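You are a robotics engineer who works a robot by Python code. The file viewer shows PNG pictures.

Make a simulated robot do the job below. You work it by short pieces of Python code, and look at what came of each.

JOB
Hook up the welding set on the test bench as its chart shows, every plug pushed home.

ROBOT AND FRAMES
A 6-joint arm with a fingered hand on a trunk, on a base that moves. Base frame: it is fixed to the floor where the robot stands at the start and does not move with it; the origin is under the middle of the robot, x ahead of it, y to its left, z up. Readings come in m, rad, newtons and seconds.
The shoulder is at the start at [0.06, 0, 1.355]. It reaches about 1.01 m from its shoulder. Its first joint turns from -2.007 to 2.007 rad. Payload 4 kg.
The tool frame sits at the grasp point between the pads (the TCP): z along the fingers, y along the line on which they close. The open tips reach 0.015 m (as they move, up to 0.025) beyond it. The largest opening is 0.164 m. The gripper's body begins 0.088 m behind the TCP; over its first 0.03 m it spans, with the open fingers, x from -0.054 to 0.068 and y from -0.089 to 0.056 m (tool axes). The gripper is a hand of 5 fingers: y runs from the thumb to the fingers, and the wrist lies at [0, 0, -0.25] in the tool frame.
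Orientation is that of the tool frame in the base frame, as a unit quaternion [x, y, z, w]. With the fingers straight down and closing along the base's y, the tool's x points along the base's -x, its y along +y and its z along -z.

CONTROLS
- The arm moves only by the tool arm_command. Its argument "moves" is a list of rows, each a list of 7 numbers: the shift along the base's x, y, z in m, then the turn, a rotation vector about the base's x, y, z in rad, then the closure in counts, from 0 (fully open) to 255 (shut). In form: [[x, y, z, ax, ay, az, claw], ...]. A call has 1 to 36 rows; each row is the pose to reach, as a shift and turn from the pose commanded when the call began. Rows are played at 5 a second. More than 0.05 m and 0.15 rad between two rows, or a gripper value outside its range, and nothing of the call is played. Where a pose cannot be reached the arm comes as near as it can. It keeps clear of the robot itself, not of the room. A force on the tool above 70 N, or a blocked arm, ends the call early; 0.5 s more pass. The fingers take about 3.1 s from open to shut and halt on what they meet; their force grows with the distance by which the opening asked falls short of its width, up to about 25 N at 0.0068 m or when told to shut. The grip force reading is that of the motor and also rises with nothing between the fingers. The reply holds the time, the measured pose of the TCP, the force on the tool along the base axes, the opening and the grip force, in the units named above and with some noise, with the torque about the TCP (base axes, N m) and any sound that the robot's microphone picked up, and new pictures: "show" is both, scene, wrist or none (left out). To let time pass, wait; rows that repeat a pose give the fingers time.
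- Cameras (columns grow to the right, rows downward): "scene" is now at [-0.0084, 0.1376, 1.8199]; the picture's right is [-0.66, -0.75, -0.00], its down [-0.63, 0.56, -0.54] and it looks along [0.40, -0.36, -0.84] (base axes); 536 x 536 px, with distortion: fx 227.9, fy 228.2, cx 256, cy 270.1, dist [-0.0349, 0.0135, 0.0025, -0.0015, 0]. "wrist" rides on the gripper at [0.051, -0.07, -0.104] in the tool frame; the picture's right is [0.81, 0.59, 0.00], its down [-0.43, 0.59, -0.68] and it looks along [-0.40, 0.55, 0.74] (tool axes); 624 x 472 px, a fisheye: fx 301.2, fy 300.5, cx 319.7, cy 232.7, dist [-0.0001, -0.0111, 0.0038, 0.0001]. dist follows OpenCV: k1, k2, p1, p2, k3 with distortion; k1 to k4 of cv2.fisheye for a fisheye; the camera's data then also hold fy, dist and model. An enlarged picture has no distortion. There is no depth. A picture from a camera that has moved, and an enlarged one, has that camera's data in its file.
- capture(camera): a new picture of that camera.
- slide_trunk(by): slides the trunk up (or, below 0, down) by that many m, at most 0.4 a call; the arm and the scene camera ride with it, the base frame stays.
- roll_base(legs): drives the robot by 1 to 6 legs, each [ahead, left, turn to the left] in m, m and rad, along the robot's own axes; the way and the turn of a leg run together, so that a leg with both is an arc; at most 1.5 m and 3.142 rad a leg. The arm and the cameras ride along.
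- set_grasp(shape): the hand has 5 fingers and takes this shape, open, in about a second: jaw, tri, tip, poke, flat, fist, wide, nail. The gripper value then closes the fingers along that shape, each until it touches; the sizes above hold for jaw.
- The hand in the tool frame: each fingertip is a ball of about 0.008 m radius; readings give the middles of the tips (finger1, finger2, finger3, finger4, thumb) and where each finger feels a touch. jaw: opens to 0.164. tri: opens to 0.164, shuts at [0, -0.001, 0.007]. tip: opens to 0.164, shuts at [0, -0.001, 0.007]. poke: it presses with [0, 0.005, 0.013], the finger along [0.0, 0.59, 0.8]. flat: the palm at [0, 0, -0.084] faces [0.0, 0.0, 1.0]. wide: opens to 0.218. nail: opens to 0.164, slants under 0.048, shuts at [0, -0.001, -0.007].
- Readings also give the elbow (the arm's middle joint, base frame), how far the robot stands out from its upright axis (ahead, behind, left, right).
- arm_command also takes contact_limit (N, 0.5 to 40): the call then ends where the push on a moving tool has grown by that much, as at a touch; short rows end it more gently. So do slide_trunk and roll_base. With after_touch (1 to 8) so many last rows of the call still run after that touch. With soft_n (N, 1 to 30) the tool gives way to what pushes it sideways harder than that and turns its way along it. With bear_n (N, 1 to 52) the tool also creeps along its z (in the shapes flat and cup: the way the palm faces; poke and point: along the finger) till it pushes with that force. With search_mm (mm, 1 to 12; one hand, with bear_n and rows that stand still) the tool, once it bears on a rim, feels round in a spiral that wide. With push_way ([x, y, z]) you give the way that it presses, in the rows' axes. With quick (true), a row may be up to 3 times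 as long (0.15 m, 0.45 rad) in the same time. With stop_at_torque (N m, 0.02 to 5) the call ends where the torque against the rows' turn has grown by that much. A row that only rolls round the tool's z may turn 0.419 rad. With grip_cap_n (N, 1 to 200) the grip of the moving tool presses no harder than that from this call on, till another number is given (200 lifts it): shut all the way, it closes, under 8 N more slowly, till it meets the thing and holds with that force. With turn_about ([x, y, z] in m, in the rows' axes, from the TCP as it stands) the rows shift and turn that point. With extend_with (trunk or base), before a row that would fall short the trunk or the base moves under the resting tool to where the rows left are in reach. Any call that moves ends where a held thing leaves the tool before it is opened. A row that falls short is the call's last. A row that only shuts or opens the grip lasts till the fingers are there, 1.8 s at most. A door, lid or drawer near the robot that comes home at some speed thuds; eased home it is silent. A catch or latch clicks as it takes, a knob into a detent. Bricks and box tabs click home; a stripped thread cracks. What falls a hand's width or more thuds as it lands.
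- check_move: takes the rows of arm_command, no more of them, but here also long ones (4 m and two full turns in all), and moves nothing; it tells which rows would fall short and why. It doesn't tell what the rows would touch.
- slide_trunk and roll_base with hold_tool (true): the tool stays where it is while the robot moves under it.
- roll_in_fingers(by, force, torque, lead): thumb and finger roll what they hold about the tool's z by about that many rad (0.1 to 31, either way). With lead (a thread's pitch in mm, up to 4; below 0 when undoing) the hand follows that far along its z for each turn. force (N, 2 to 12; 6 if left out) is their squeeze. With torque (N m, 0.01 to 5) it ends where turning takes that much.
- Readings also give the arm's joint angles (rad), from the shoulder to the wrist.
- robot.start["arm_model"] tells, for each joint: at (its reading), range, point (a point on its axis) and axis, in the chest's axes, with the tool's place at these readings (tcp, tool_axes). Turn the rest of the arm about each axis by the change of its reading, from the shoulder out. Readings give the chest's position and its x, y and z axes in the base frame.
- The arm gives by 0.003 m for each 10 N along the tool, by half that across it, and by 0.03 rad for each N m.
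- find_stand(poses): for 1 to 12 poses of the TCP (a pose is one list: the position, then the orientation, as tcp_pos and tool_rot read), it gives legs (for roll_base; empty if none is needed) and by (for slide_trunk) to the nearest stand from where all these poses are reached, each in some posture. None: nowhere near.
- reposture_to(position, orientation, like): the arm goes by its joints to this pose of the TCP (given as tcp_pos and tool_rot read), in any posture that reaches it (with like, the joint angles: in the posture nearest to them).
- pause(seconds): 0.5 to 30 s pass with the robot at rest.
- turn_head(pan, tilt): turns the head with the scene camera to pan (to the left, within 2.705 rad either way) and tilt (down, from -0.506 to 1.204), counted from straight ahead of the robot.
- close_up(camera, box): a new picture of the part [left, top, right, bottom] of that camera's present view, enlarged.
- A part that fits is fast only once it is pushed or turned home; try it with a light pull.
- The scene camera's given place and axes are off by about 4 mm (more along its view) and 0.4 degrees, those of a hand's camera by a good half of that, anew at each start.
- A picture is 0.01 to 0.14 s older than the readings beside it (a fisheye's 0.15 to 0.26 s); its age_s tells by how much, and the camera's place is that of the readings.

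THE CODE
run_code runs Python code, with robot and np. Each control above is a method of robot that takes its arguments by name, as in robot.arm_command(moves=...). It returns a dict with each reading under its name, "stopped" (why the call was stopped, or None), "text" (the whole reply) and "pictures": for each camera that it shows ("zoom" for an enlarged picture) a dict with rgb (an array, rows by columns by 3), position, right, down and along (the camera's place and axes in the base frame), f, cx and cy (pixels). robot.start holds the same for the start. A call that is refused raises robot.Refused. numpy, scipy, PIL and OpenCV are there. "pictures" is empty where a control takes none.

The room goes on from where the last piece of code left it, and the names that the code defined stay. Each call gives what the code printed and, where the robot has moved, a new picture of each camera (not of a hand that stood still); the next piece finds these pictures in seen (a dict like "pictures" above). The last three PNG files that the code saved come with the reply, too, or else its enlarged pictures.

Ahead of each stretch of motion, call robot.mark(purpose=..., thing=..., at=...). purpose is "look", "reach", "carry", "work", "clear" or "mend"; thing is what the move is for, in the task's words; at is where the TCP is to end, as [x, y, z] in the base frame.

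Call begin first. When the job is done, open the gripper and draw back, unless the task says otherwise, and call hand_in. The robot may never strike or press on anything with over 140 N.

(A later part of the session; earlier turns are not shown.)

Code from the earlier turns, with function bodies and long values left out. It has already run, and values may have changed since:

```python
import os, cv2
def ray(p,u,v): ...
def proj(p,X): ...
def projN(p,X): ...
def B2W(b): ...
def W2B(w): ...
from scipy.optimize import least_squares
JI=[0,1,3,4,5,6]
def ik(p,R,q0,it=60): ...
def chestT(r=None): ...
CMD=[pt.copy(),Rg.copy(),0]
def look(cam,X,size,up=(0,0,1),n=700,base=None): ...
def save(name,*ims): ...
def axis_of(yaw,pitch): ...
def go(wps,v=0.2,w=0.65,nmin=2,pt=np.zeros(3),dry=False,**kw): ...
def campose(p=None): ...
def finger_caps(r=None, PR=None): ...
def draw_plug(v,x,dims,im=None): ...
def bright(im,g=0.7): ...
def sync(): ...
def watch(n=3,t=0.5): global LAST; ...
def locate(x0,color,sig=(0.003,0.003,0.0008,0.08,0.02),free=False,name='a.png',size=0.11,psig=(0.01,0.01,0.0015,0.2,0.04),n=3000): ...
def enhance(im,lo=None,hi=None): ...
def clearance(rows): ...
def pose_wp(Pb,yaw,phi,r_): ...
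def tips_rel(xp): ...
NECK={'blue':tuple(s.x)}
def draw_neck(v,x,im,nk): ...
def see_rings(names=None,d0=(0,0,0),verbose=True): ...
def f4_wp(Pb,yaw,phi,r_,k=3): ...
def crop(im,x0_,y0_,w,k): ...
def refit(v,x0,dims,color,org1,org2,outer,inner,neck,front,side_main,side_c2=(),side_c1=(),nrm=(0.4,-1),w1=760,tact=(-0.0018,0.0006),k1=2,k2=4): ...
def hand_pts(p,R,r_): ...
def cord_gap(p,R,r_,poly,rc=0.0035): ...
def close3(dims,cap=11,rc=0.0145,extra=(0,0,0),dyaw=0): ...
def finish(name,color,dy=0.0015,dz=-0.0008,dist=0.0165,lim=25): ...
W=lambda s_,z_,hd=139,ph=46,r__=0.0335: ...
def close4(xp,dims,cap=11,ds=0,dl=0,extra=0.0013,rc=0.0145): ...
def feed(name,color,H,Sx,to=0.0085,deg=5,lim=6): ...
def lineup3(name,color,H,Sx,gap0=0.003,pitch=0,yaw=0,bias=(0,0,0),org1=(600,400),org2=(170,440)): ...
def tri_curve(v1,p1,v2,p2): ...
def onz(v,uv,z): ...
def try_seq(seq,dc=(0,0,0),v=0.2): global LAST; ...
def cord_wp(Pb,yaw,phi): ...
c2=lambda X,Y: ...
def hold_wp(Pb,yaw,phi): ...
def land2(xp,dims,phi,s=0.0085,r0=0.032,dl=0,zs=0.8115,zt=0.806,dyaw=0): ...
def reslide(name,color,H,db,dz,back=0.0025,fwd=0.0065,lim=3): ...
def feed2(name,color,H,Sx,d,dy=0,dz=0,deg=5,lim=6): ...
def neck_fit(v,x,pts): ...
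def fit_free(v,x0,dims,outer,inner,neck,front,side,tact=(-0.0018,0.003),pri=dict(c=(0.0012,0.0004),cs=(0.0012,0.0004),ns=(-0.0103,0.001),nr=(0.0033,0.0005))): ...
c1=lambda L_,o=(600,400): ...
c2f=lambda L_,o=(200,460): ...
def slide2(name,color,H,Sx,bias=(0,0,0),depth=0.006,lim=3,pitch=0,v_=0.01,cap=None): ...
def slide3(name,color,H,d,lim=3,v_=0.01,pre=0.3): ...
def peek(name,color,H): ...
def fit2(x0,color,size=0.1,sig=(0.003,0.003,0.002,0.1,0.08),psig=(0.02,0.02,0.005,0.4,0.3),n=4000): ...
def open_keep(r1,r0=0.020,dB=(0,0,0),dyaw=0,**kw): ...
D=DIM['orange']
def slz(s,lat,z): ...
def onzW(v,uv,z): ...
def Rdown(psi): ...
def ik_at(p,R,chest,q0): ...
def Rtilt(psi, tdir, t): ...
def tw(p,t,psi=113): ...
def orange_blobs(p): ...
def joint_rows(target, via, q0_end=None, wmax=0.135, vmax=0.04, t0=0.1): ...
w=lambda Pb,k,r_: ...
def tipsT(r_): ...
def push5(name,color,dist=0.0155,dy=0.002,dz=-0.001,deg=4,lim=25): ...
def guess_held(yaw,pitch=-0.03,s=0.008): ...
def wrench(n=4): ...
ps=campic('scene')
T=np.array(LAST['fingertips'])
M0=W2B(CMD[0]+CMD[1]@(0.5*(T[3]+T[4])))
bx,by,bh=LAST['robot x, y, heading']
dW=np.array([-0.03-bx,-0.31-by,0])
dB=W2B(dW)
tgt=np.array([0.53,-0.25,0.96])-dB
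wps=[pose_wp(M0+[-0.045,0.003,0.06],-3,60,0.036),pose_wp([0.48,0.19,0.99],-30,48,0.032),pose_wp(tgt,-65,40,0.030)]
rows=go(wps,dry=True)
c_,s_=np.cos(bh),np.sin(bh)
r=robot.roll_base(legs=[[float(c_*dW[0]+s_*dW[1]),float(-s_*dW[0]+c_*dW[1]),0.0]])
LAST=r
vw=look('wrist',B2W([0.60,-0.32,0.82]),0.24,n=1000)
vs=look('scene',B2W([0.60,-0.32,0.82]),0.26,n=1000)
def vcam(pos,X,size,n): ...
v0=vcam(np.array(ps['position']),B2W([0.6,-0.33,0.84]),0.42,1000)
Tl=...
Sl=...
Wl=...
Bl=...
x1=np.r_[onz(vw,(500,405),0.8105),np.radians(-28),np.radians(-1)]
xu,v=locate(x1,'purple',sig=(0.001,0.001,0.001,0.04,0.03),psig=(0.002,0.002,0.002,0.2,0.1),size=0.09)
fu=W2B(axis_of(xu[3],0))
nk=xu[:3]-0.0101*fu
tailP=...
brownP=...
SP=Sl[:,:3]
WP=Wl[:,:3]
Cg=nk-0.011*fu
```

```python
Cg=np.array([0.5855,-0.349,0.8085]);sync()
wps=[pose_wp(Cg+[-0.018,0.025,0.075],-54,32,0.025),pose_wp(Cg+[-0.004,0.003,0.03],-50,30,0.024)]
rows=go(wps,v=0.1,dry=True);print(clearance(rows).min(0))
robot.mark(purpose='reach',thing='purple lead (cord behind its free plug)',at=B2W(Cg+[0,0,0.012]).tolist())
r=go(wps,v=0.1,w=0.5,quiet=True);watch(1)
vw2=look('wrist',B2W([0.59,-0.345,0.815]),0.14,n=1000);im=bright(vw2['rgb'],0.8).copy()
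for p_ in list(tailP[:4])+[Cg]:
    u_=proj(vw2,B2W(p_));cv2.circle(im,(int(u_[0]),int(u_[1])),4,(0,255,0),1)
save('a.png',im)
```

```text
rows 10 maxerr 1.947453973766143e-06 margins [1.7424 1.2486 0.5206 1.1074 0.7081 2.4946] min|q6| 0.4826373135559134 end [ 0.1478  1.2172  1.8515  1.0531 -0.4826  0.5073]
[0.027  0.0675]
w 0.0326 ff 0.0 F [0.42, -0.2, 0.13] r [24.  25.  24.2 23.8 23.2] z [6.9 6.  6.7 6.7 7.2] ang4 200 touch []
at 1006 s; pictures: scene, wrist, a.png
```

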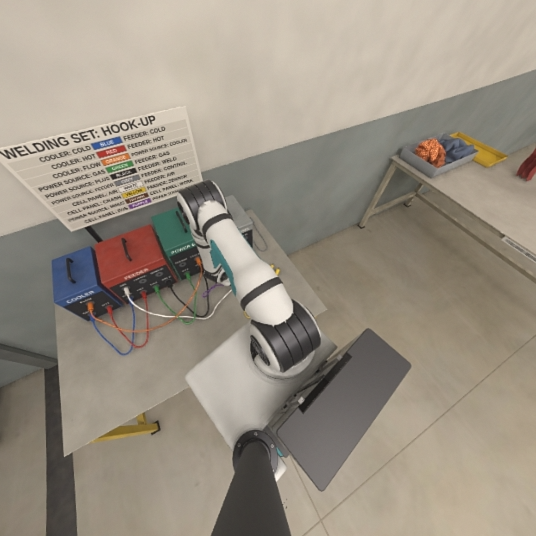

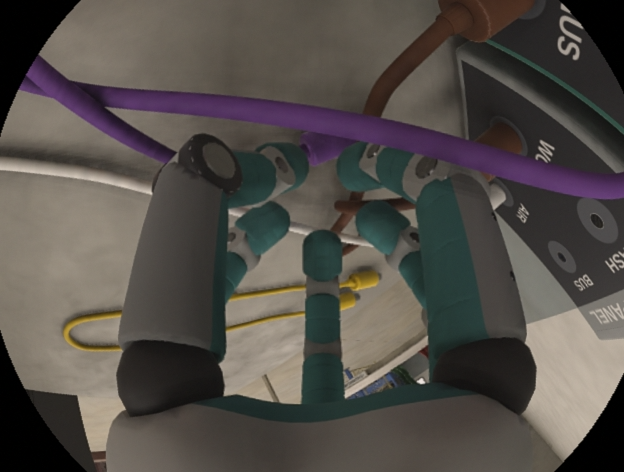

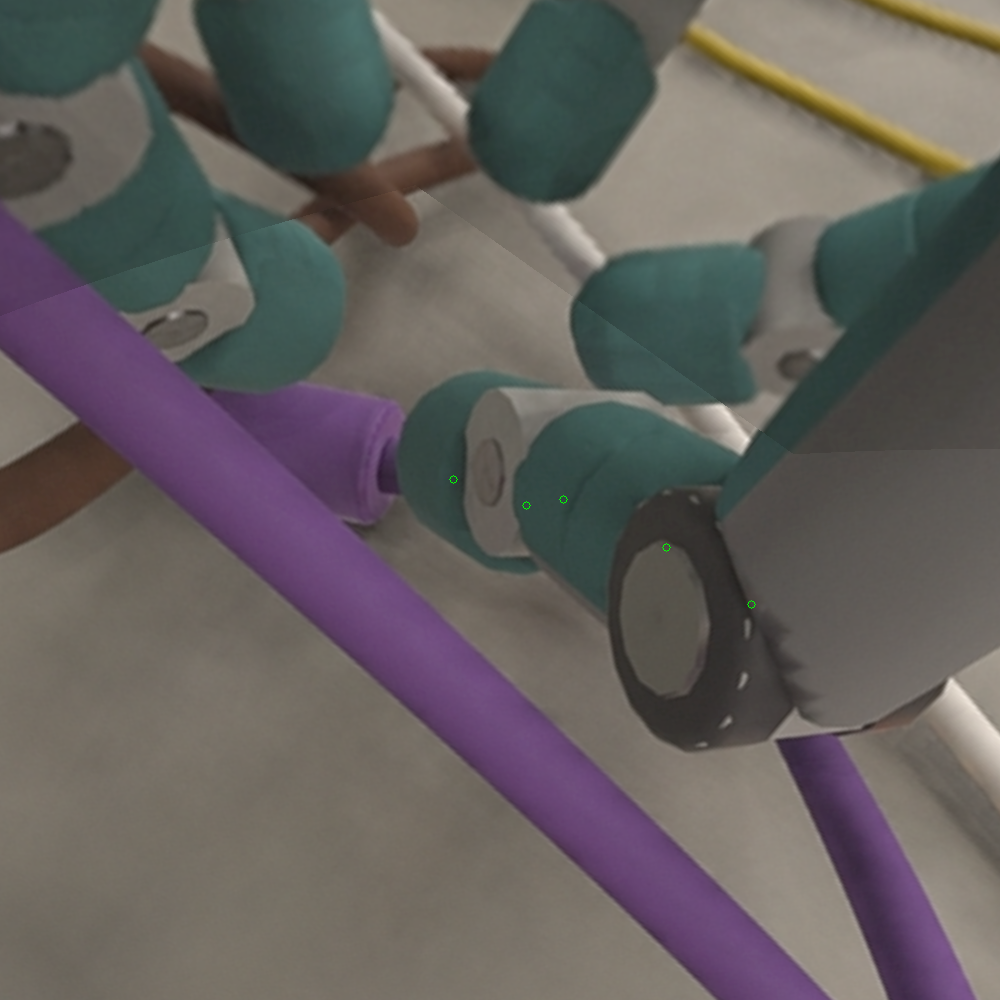

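```python
r=go([pose_wp(Cg+[0,0,0.008],-50,30,0.024),pose_wp(Cg+[0,0,-0.001],-50,30,0.024)],v=0.025,contact_limit=3,quiet=True)
if r['stopped']:sync()
watch(1);P,R=campose();T=np.array(LAST['fingertips']);print([W2B(P+R@t).round(4) for t in T])
vw2=look('wrist',B2W([0.59,-0.348,0.815]),0.11,n=1000);save('a.png',bright(vw2['rgb'],0.7))
```

```text
STOPPED stopped in row 7: the force on the tool changed by as much as was asked; the commanded pose now lies on the row's line, as far along as the tool got
w 0.0329 ff 0.1 F [-0.49, 0.41, 2.46] r [24.5 25.  24.2 23.8 25.3] z [6.6 6.  6.7 6.7 6.3] ang4 200 touch []
[array([ 0.6179, -0.3518,  0.8308]), array([ 0.6088, -0.3788,  0.84  ]), array([ 0.5817, -0.3812,  0.8303]), array([ 0.5746, -0.3575,  0.8172]), array([ 0.5951, -0.3386,  0.8169])]
at 1008 s; pictures: scene, wrist, a.png
```

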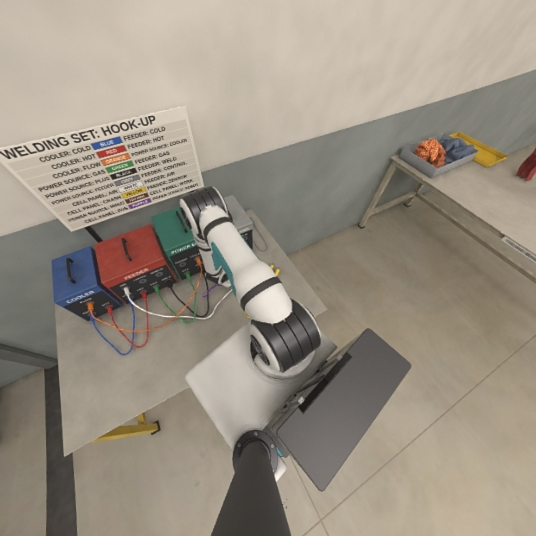

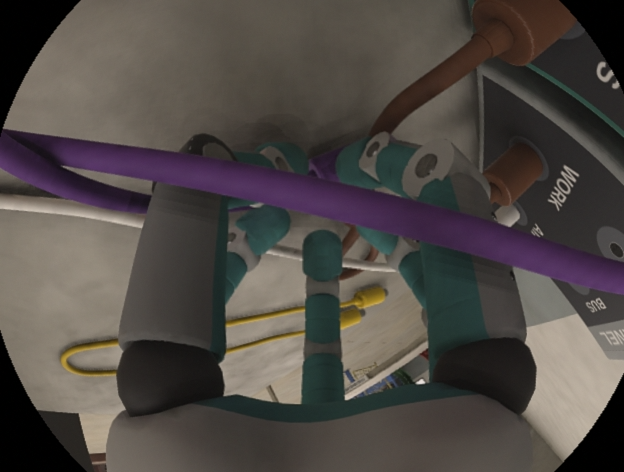

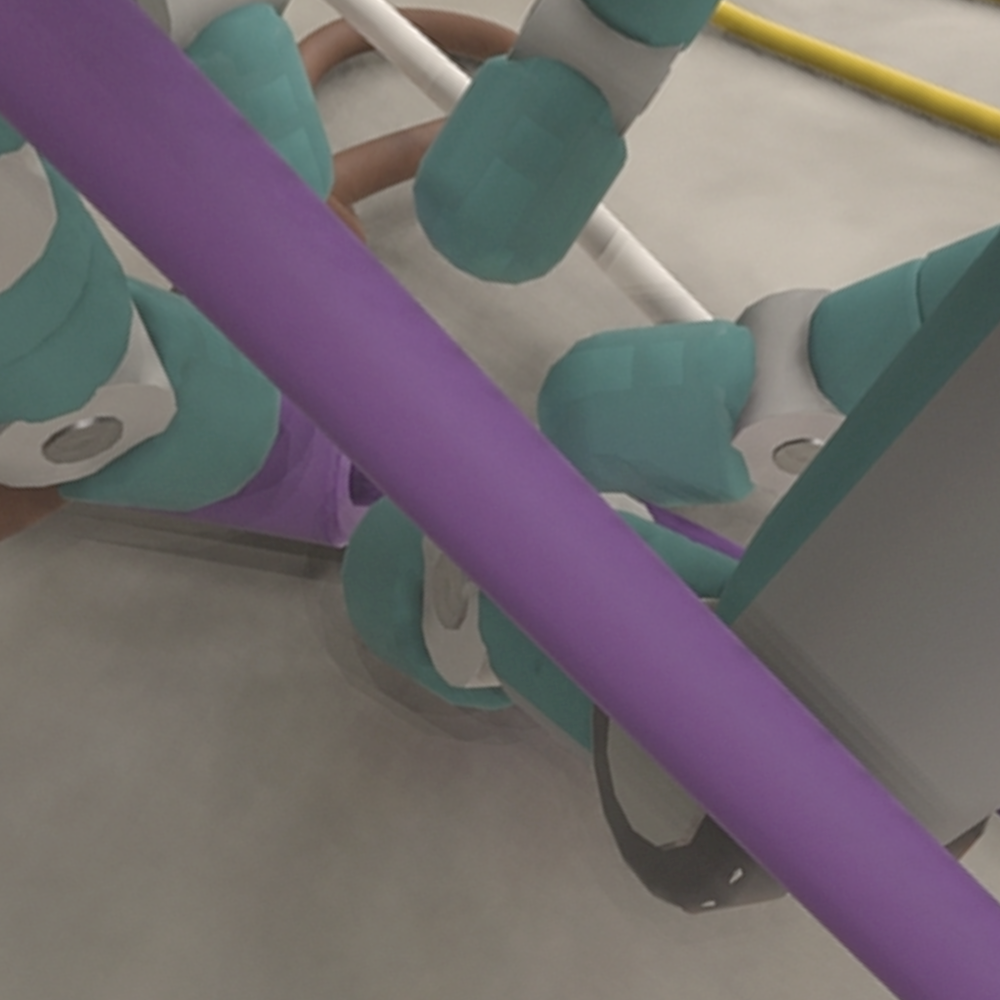

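```python
Cg=np.array([0.5745,-0.3405,0.8085]);sync()
go([pose_wp([0.583,-0.347,0.821],-50,31,0.024),pose_wp(Cg+[0,0,0.010],-50,32,0.024)],v=0.03,quiet=True)
r=go([pose_wp(Cg+[0,0,-0.001],-50,32,0.024)],v=0.02,contact_limit=3,quiet=True)
if r['stopped']:sync()
watch(1);P,R=campose();T=np.array(LAST['fingertips']);print([W2B(P+R@t).round(4) for t in T])
vw2=look('wrist',B2W([0.583,-0.345,0.815]),0.11,n=1000);save('a.png',bright(vw2['rgb'],0.7))
```

```text
STOPPED stopped in row 4: the force on the tool changed by as much as was asked; the commanded pose now lies on the row's line, as far along as the tool got
w 0.0333 ff 0.0 F [-0.11, -0.65, 3.61] r [24.5 24.7 24.2 23.1 25.6] z [6.6 6.6 6.7 7.3 7.1] ang4 198 touch []
[array([ 0.6079, -0.3423,  0.8262]), array([ 0.5994, -0.3683,  0.8353]), array([ 0.5715, -0.3715,  0.8254]), array([ 0.5657, -0.349 ,  0.8115]), array([ 0.5864, -0.3294,  0.8107])]
at 1012 s; pictures: scene, wrist, a.png
```

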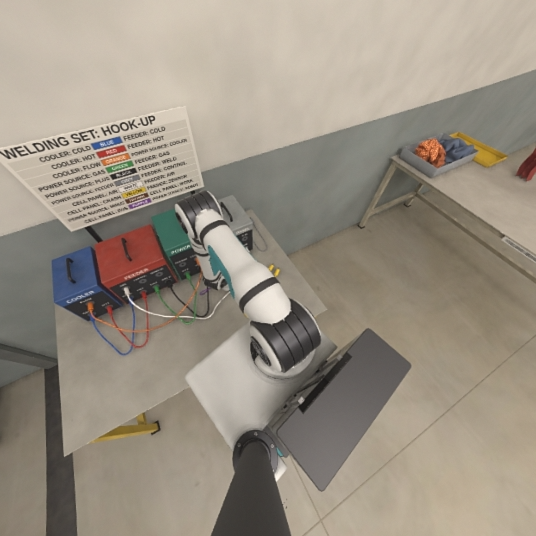

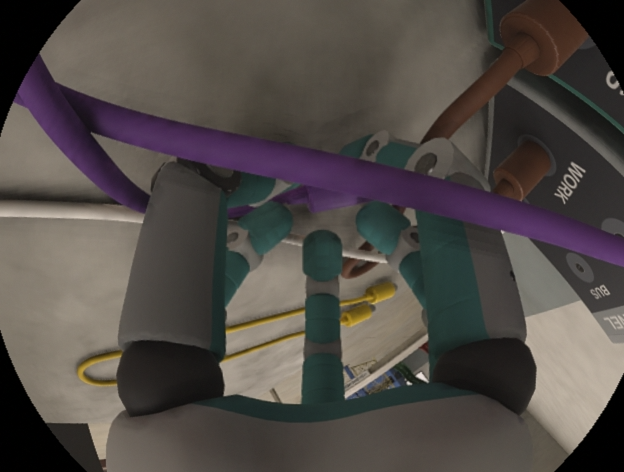

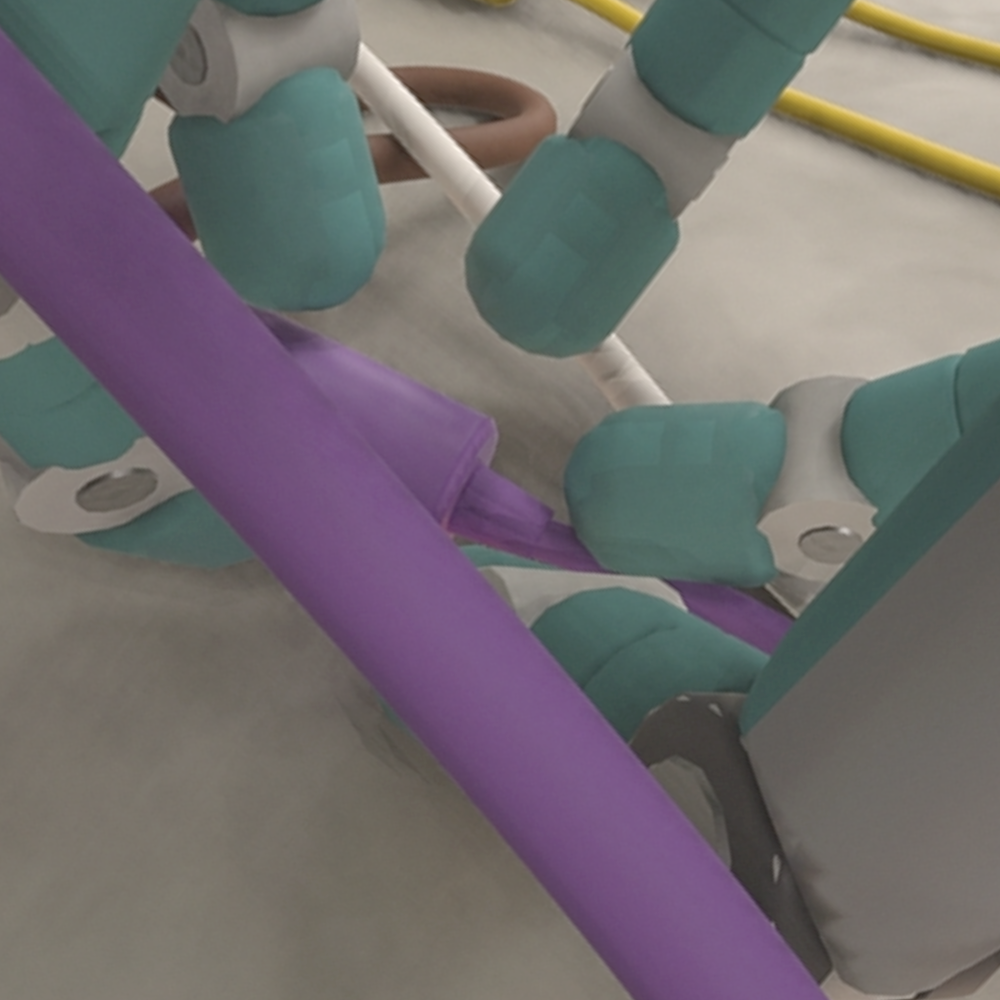

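```python
for z_ in (0.805,0.809,0.812):print(z_,[onz(vw2,uv,z_).round(4).tolist() for uv in [(462,485),(545,528),(600,560),(700,598),(780,630)]])
x1=np.r_[onz(vw2,(462,485),0.809),np.radians(-40),np.radians(5)]
vv=look('wrist',B2W(x1[:3])+0.005*axis_of(*x1[3:]),0.06,n=1000);vv['tool']=campose();vv['caps']=finger_caps();E=enhance(vv['rgb'])
save('a.png',draw_neck(vv,x1,draw_plug(vv,x1,D,E),NECK['purple']))
```

```text
0.805 [[0.5856, -0.361, 0.805], [0.5767, -0.3514, 0.805], [0.5713, -0.3448, 0.805], [0.5615, -0.337, 0.805], [0.5542, -0.3309, 0.805]]
0.809 [[0.5861, -0.3559, 0.809], [0.5776, -0.3467, 0.809], [0.5724, -0.3404, 0.809], [0.563, -0.3329, 0.809], [0.556, -0.327, 0.809]]
0.812 [[0.5865, -0.3521, 0.812], [0.5782, -0.3431, 0.812], [0.5732, -0.337, 0.812], [0.5641, -0.3298, 0.812], [0.5573, -0.3241, 0.812]]
at 1012 s; pictures: a.png
```

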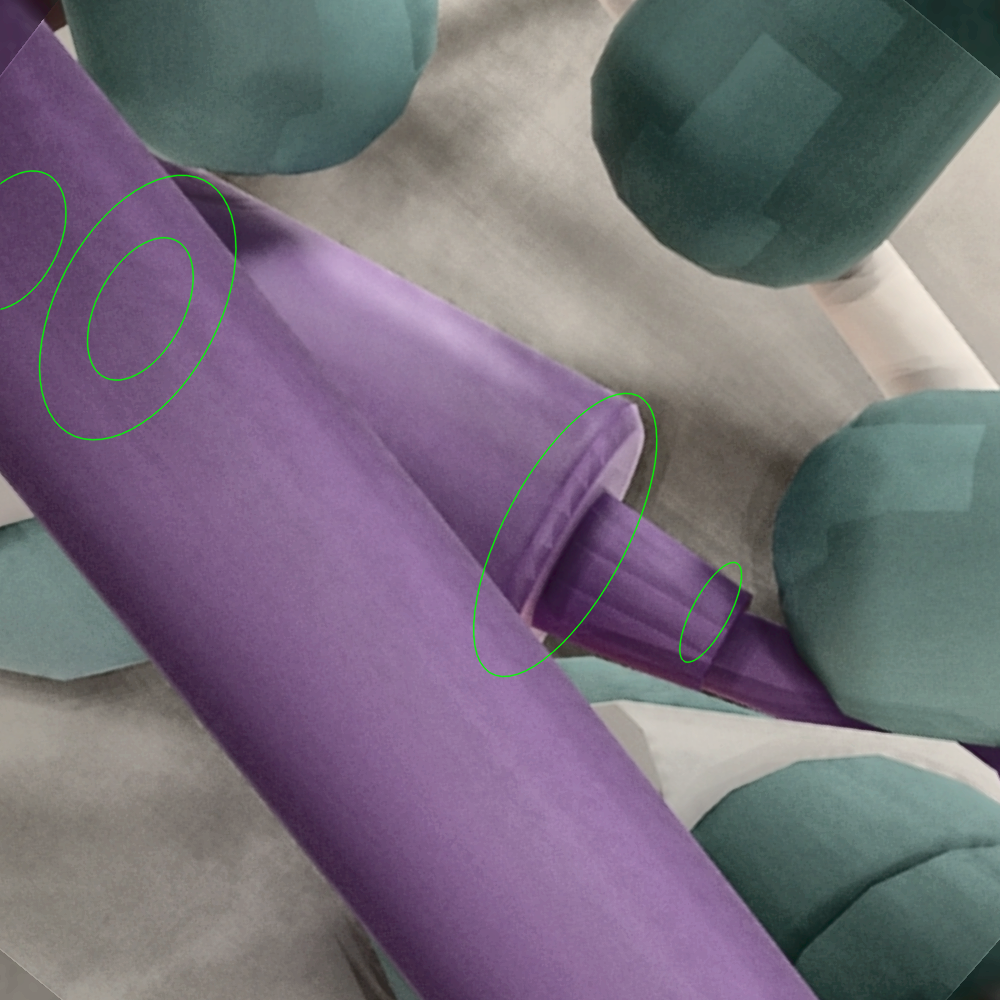

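```python
sync();Cg=np.array([0.570,-0.3475,0.8085])
go([pose_wp([0.575,-0.340,0.817],-49,33,0.024),pose_wp(Cg+[0,0,0.010],-44,35,0.023)],v=0.03,quiet=True);watch(1)
vw2=look('wrist',B2W([0.580,-0.35,0.812]),0.09,n=1000);save('b.png',bright(vw2['rgb'],0.7))
P,R=campose();T=np.array(LAST['fingertips']);print([W2B(P+R@t).round(4) for t in T])
```

```text
STOPPED stopped in row 4: the held thing left the tool; the commanded pose is now the measured one
w 0.0316 ff 0.0 F [0.31, -0.13, 0.18] r [22.8 23.6 22.7 22.7 24.5] z [5.7 7.4 6.1 7.1 7. ] ang4 197 touch []
[array([ 0.6003, -0.3463,  0.834 ]), array([ 0.5959, -0.372 ,  0.8422]), array([ 0.5699, -0.3775,  0.8337]), array([ 0.5613, -0.358 ,  0.8189]), array([ 0.5795, -0.3369,  0.8177])]
at 1014 s; pictures: scene, wrist, b.png
```

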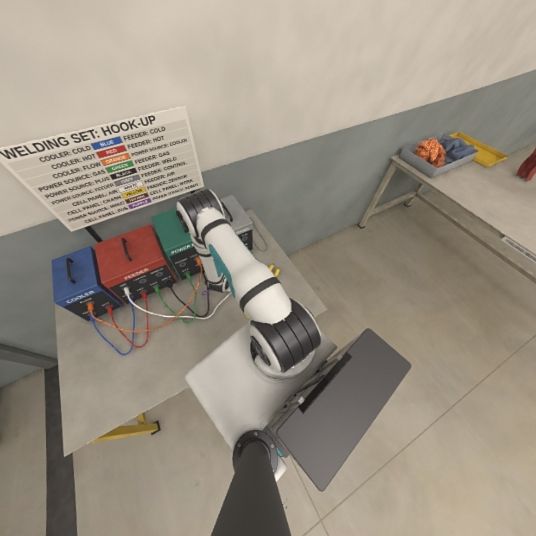

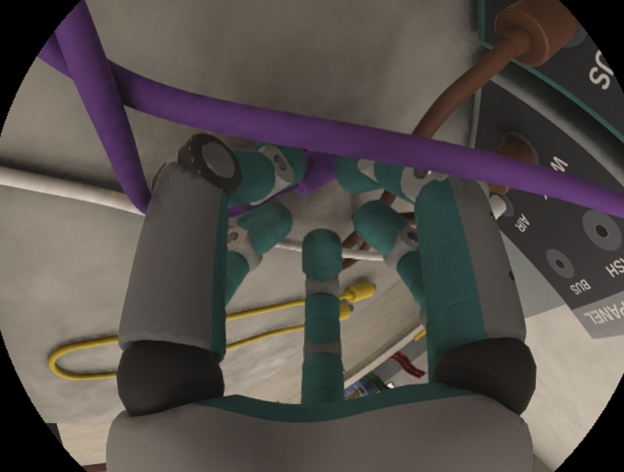

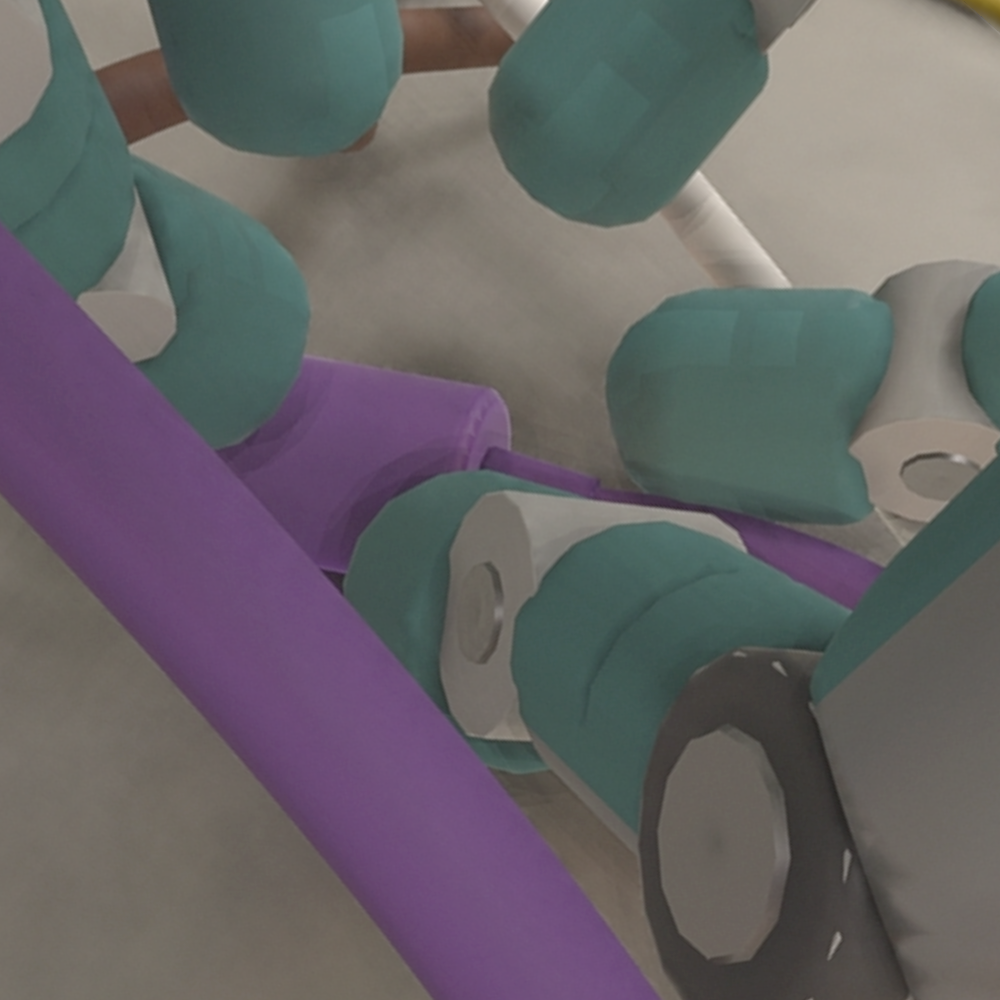

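```python
for z_ in (0.809,0.813):print(z_,[onz(vw2,uv,z_).round(4).tolist() for uv in [(455,490),(590,515),(740,538),(850,582)]])
x1=np.r_[onz(vw2,(455,490),0.812),np.radians(-22),np.radians(-2)]
vv=look('wrist',B2W(x1[:3])+0.005*axis_of(*x1[3:]),0.06,n=1000);vv['tool']=campose();vv['caps']=finger_caps();E=enhance(vv['rgb'])
save('a.png',draw_neck(vv,x1,draw_plug(vv,x1,D,E),NECK['purple']))
```

```text
0.809 [[0.5842, -0.355, 0.809], [0.5717, -0.3514, 0.809], [0.5583, -0.3483, 0.809], [0.5493, -0.3426, 0.809]]
0.813 [[0.584, -0.3502, 0.813], [0.5721, -0.3468, 0.813], [0.5592, -0.3438, 0.813], [0.5506, -0.3383, 0.813]]
at 1014 s; pictures: a.png
```

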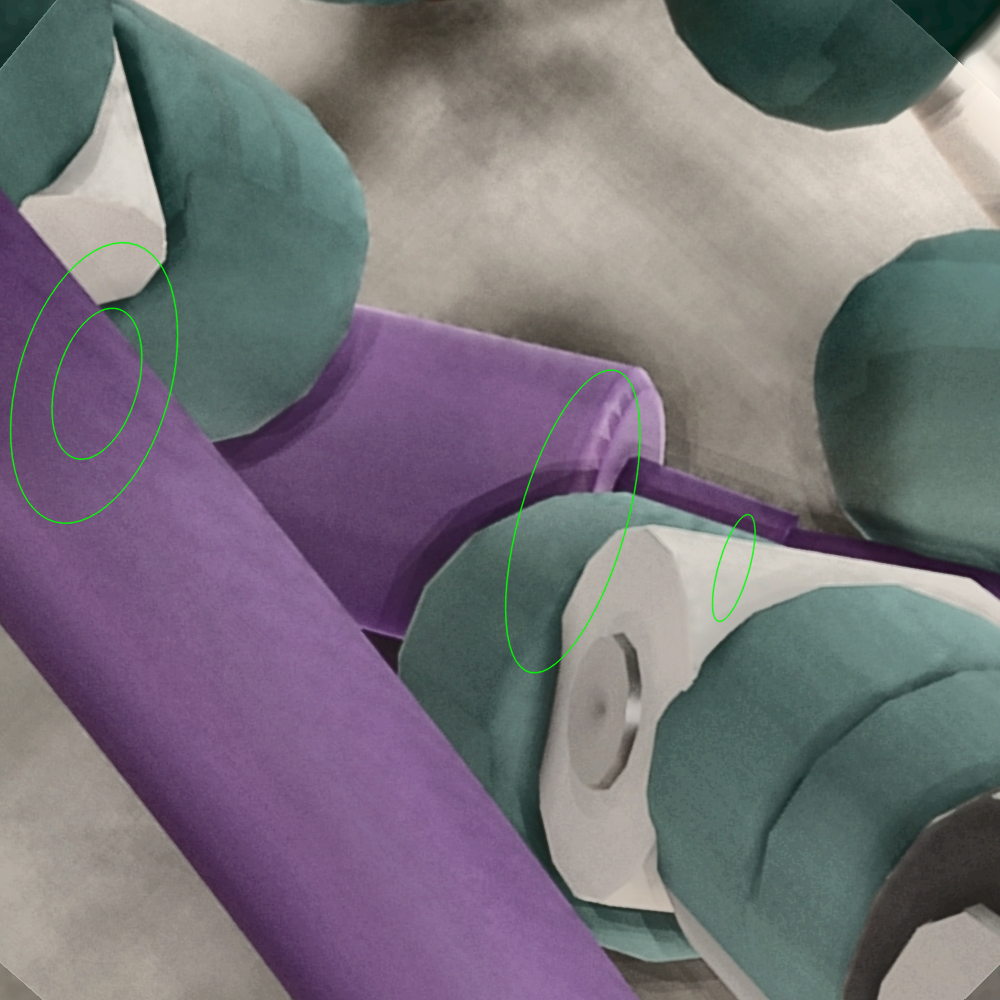

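```python
xu=np.r_[0.582,-0.352,0.811,np.radians(-20),0];f=W2B(axis_of(xu[3],0));l=np.array([-f[1],f[0],0])
def slz(s,lat,z):
    M=xu[:3]+s*f+lat*l;M[2]=z;return M
sync();wps=[pose_wp([0.571,-0.348,0.826],-38,38,0.027),pose_wp(slz(-0.002,-0.001,0.828),-22,43,0.034)]
rows=go(wps,v=0.04,w=0.35,dry=True);print(clearance(rows).min(0))
robot.mark(purpose='reach',thing='purple plug (second end)',at=B2W(slz(0.02,0,0.825)).tolist())
r=go(wps,v=0.04,w=0.35,quiet=True,grip_cap_n=200);watch(1)
vw2=look('wrist',B2W(slz(0.01,0,0.812)),0.13,n=1000);save('b.png',bright(vw2['rgb'],0.7))
P,R=campose();T=np.array(LAST['fingertips']);print([W2B(P+R@t).round(4) for t in T])
```

```text
rows 8 maxerr 2.999617366106981e-06 margins [1.7261 1.4014 0.5983 2.0417 0.5403 2.2884] min|q6| 0.6309576356540316 end [ 0.2286  1.3039  1.9672  0.3325 -0.8734  0.6934]
[0.0087 0.0792]
w 0.0508 ff 0.0 F [0.74, -0.2, -0.38] r [33.8 33.2 33.2 33.9 34.2] z [6.9 7.4 6.7 6.6 7.1] ang4 200 touch []
[array([ 0.6189, -0.333 ,  0.8508]), array([ 0.6219, -0.3692,  0.8653]), array([ 0.5937, -0.3916,  0.8496]), array([ 0.573 , -0.3693,  0.824 ]), array([ 0.5881, -0.3334,  0.8239])]
at 1016 s; pictures: scene, wrist, b.png
```

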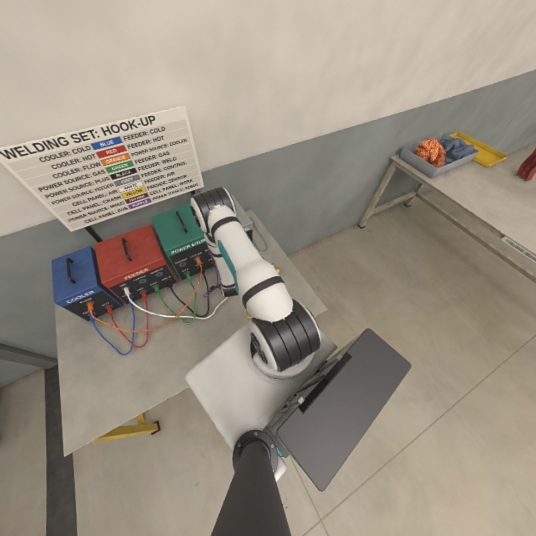

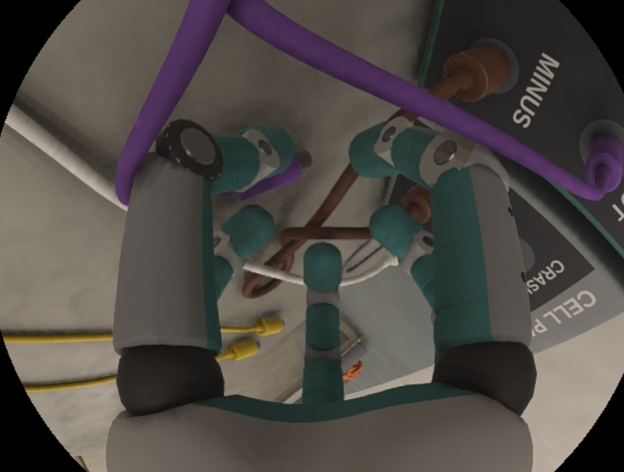

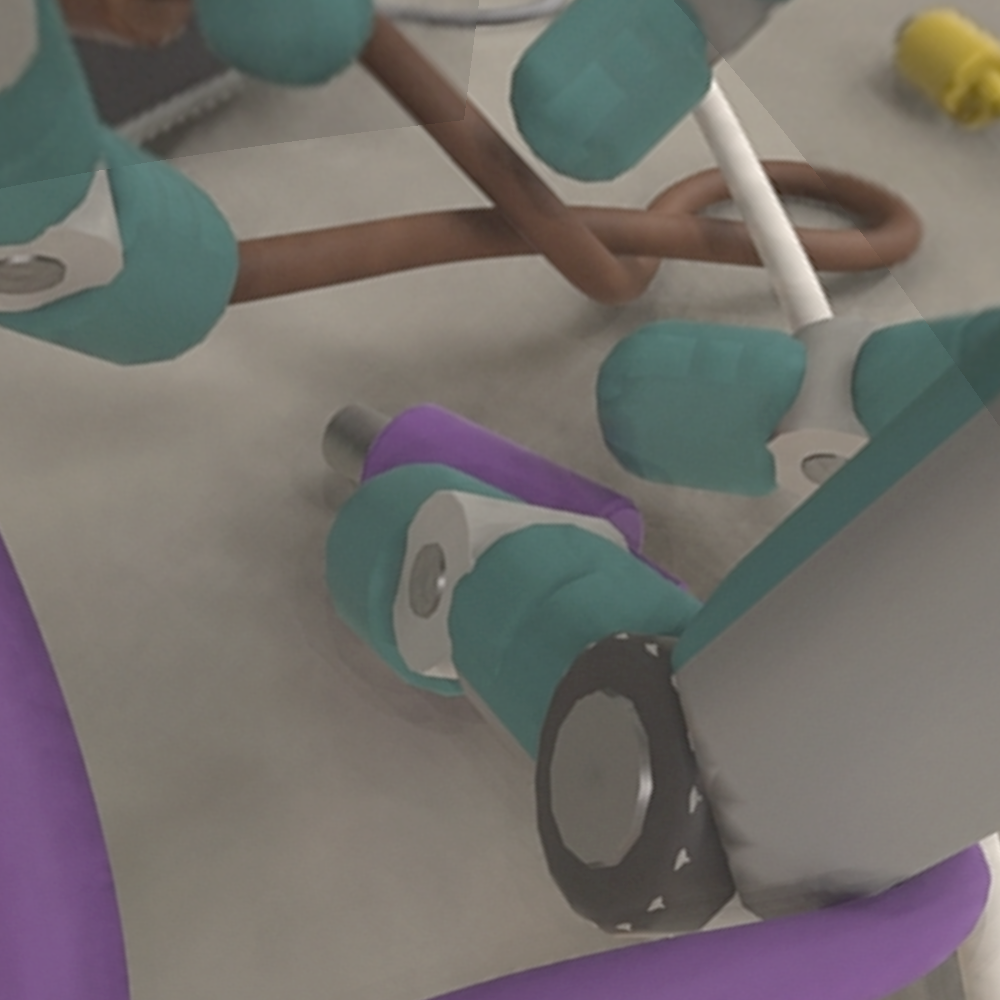

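```python
import inspect
w=robot.capture(camera='wrist')
print(w['text'][:1500])
from PIL import Image
Image.fromarray(w['pictures']['wrist']['rgb']).resize((1248,944),Image.LANCZOS).save('a.png')
```

```text
taken
at 1016 s; pictures: a.png
```

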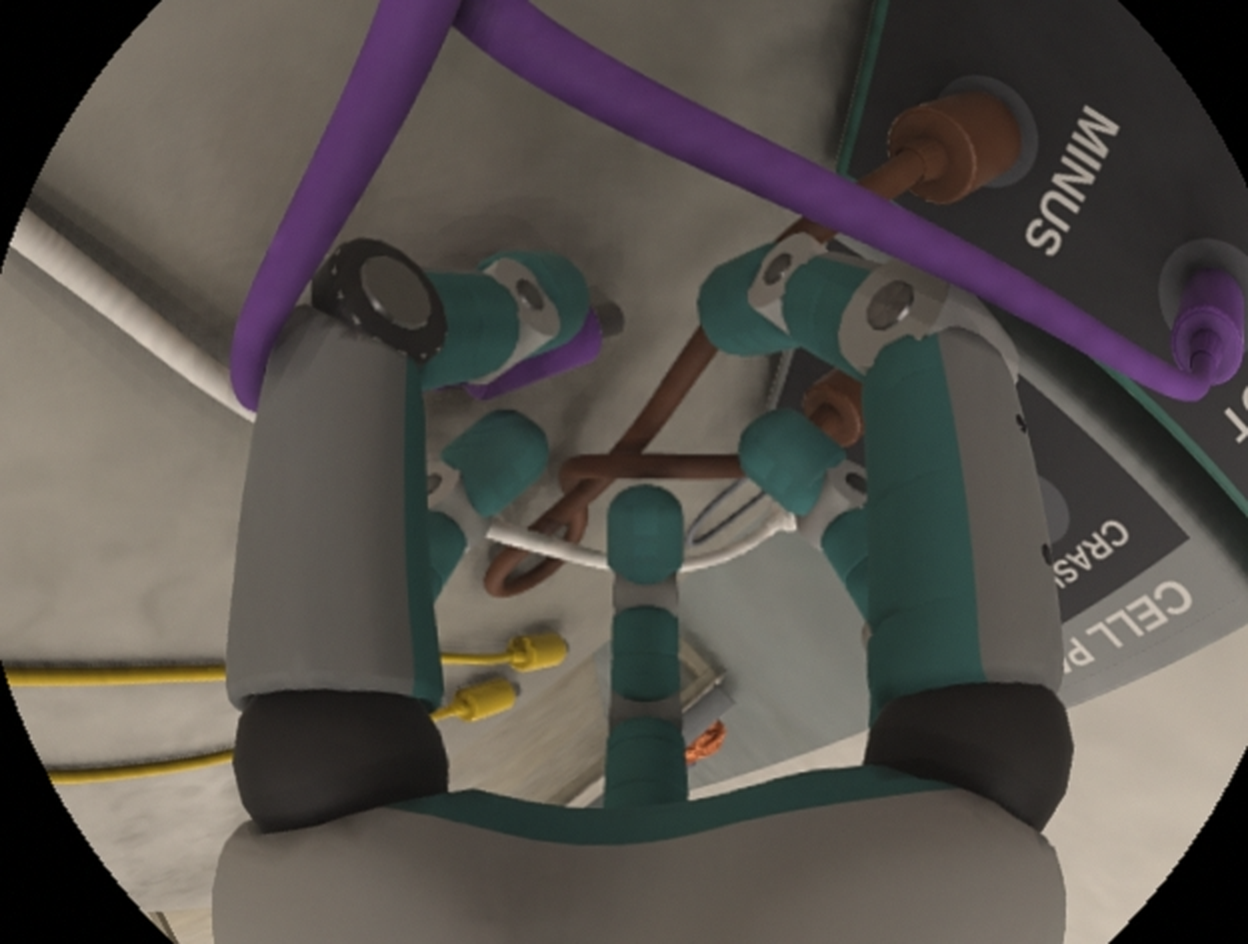

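```python
v=look('wrist',B2W([0.583,-0.355,0.812]),0.09,n=1000);v['tool']=campose();v['caps']=finger_caps()
save('a.png',bright(v['rgb'],0.8))
vs=look('scene',B2W([0.58,-0.35,0.85]),0.45,n=1000)
save('b.png',bright(vs['rgb'],0.8))
print(xu)
```

```text
[ 0.582  -0.352   0.811  -0.3491  0.    ]
at 1016 s; pictures: a.png, b.png
```

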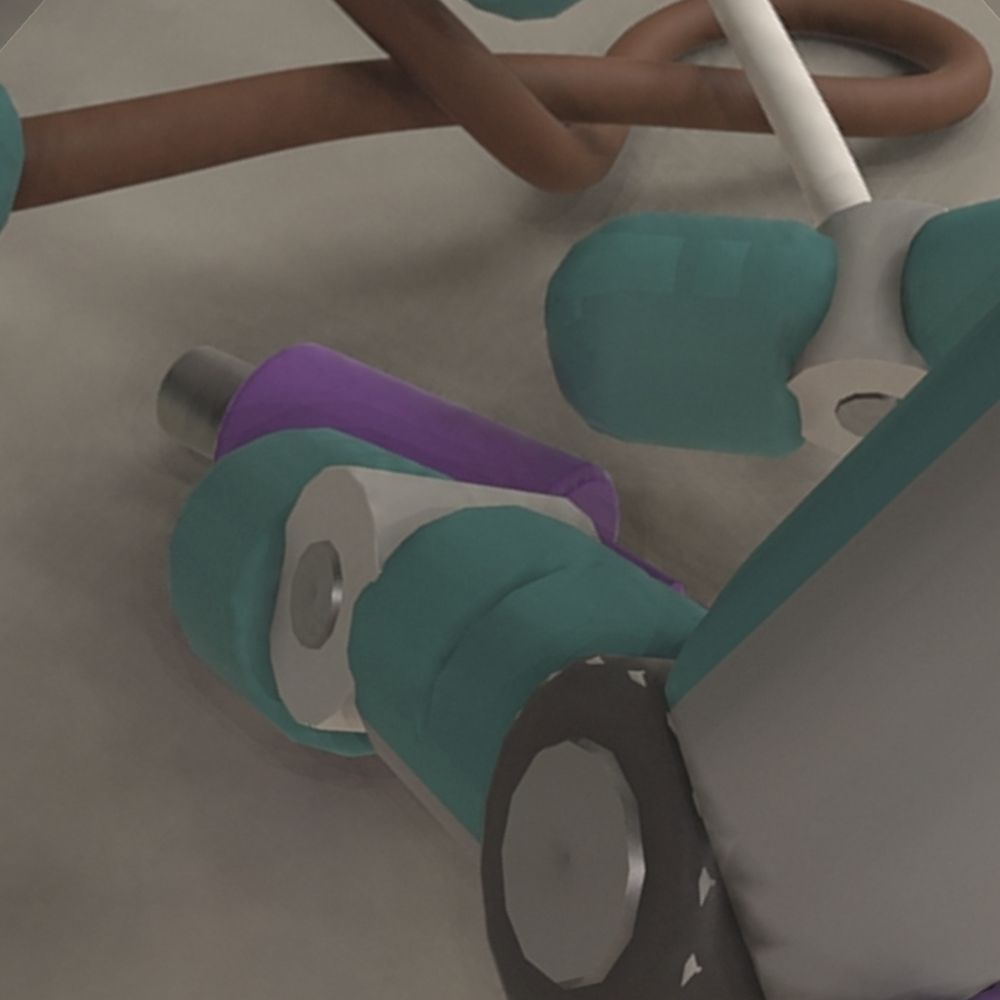

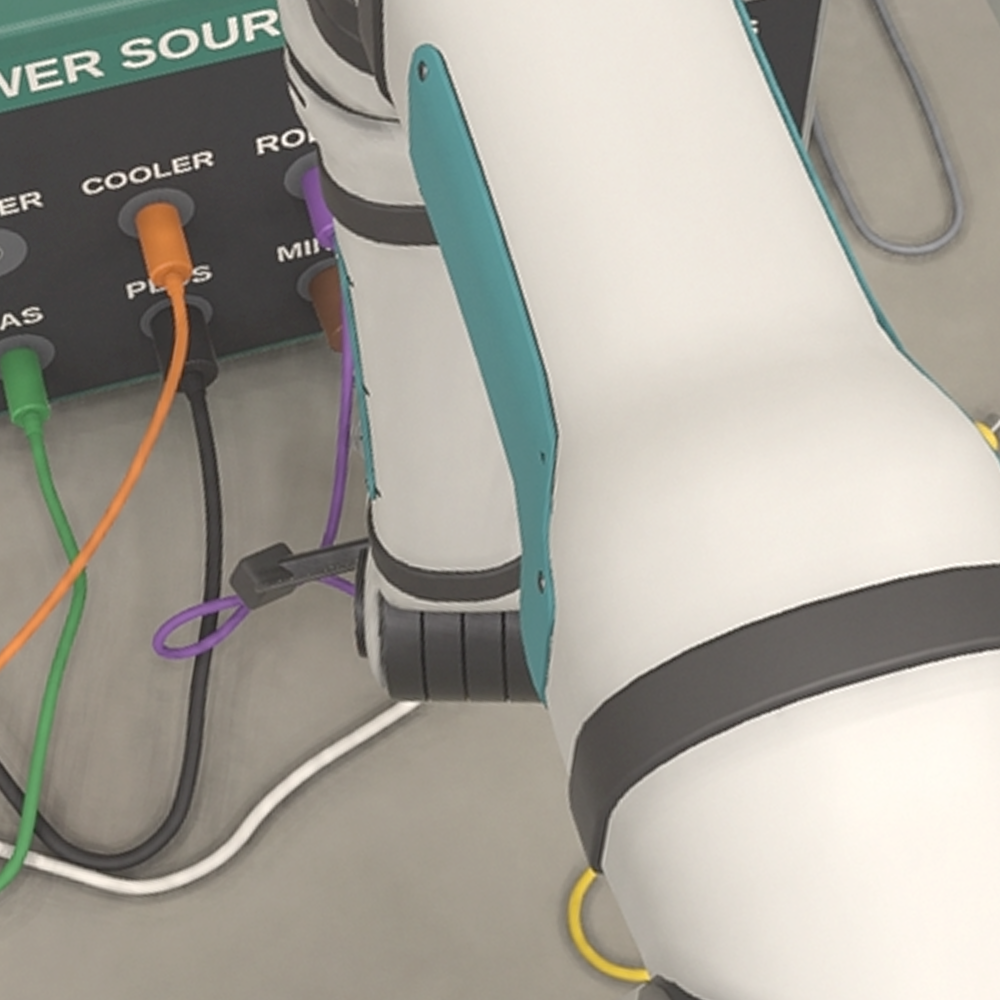

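```python
def fit_pts(v,x0,dims,circ,side,zp=(0.8115,0.0006),pp=(0,0.02)):
    R_=dims[0];t=np.linspace(0,2*np.pi,721)
    def res(x):
        f=axis_of(x[3],x[4]);C=B2W(x[:3]);e1=np.cross(f,[0,0,1]);e1/=np.linalg.norm(e1);e2=np.cross(f,e1);sc=v['f']/np.linalg.norm(C-v['position']);out=[]
        for pts,s_,r_ in circ:
            uv=np.stack(projN(v,C+s_*f+r_*(np.cos(t)[:,None]*e1+np.sin(t)[:,None]*e2)),-1)
            for p in pts:
                j=min(np.argmin(np.linalg.norm(uv-p,axis=1)),719);d=uv[j+1]-uv[j];out.append((d[0]*(p[1]-uv[j,1])-d[1]*(p[0]-uv[j,0]))/(np.linalg.norm(d)+1e-12)/sc/0.0002)
        for p in side:
            o,d=ray(v,*p);n=np.cross(d,f);out.append((abs((C-o)@n)/np.linalg.norm(n)-R_)/0.0001)
        return np.r_[out,(x[2]-zp[0])/zp[1],(x[4]-pp[0])/pp[1]]
    s=least_squares(res,x0,x_scale=[1e-3]*3+[.03,.03],loss='soft_l1');print('rms',np.sqrt(np.mean(s.fun**2)),s.x[:3],np.degrees(s.x[3:]));return s.x
xq=fit_pts(v,np.array([0.57,-0.35,0.8115,np.radians(-25),0]),D,[([(300,344),(262,365),(235,397),(218,445)],D[1]-0.0008,D[0]),([(600,470),(615,495),(617,520)],0.0008,D[0]),([(200,347),(170,367),(159,400),(172,438)],D[1]+D[3]-0.0005,D[2])],[(340,355),(450,404),(575,460)])
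save('a.png',draw_plug(v,xq,D,bright(v['rgb'],0.8)))
tips_rel(xq)
xq2,v2=locate(np.r_[xq[:2],0.811,xq[3],0],'purple',size=0.09,sig=(.002,.002,.0005,.05,.01),psig=(.01,.01,.0008,.3,.02),name='b.png')
```

```text
rms 0.4701471434235401 [ 0.5747 -0.3488  0.811 ] [-16.6247  -0.5033]
tips (s,l,z) [[4.3, -20.1, 824.0], [8.5, 18.6, 823.9]] r [33.8 33.2 33.2 33.9 34.2] F [0.5, -1.0, 0.2] touch z []
n 47 med err mm 0.04
purple [ 0.5749 -0.3503  0.8101] [-15.1842   0.321 ] [0.0093 0.034  0.005  0.0115]
at 1016 s; pictures: a.png, b.png
```

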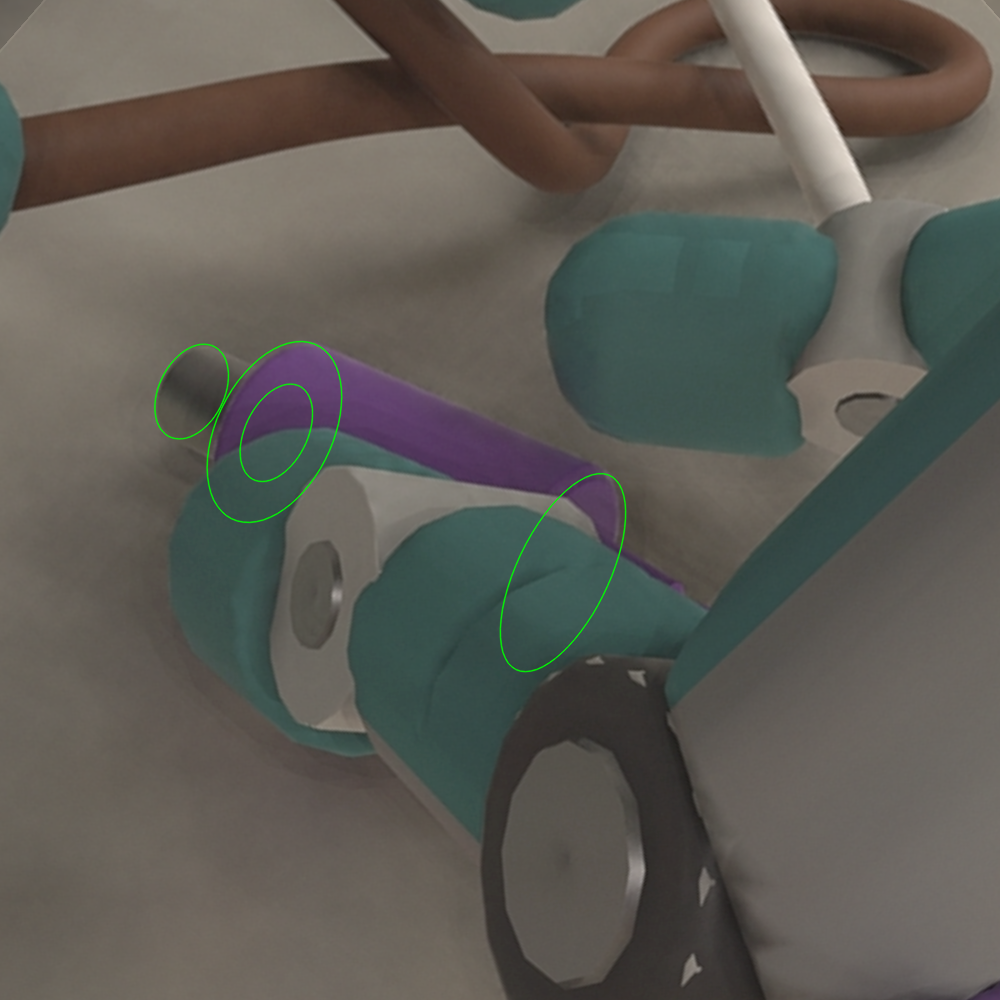

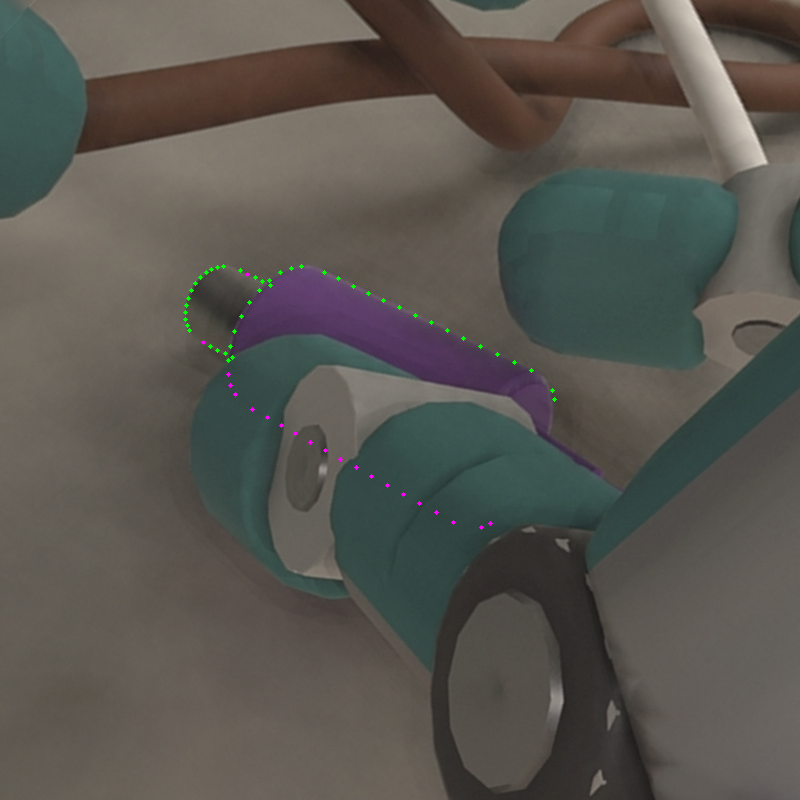

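```python
xq=np.array([0.575,-0.3492,0.811,np.radians(-16),0])
f=W2B(axis_of(xq[3],0));l=np.array([-f[1],f[0],0]);M=xq[:3]+0.0055*f-0.0012*l
sync()
wps=[pose_wp([M[0],M[1],0.8155],-16,43,0.0335),pose_wp([M[0],M[1],0.8075],-16,43,0.0335)]
rows=go(wps,v=0.025,w=0.3,dry=True);print(clearance(rows))
robot.mark(purpose='reach',thing='purple plug',at=[float(c) for c in wps[-1][0]])
r=go(wps,v=0.025,w=0.3,contact_limit=2.5,quiet=True);print(r['stopped'])
if r['stopped']:sync()
watch(1)
xq,v=locate(np.r_[xq[:2],0.8105,xq[3],0],'purple',size=0.09,sig=(.003,.003,.0005,.1,.01),psig=(.01,.01,.0008,.3,.02));tips_rel(xq)
```

```text
rows 5 maxerr 4.3366010774887055e-06 margins [1.6821 1.3413 0.6113 2.5553 0.5168 2.3086] min|q6| 0.8806751488073359 end [ 0.2726  1.364   1.9257  0.1977 -0.8969  0.6735]
[[ 0.0109  0.0783]
 [ 0.007   0.0783]
 [ 0.0019  0.0781]
 [-0.0022  0.0781]
 [-0.0039  0.0781]]
None
w 0.0524 ff 0.0 F [0.29, -0.16, 1.87] r [33.8 33.9 33.3 32.5 34. ] z [6.9 6.7 6.5 5.7 6.1] ang4 197 touch []
n 52 med err mm 0.04
purple [ 0.5741 -0.3502  0.811 ] [-9.4857  0.6078] [0.0093 0.034  0.005  0.0115]
tips (s,l,z) [[2.6, -20.4, 812.4], [5.9, 18.6, 810.8]] r [33.8 33.9 33.3 32.5 34. ] F [1.0, -0.5, 1.7] touch z []
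at 1019 s; pictures: scene, wrist, a.png
```

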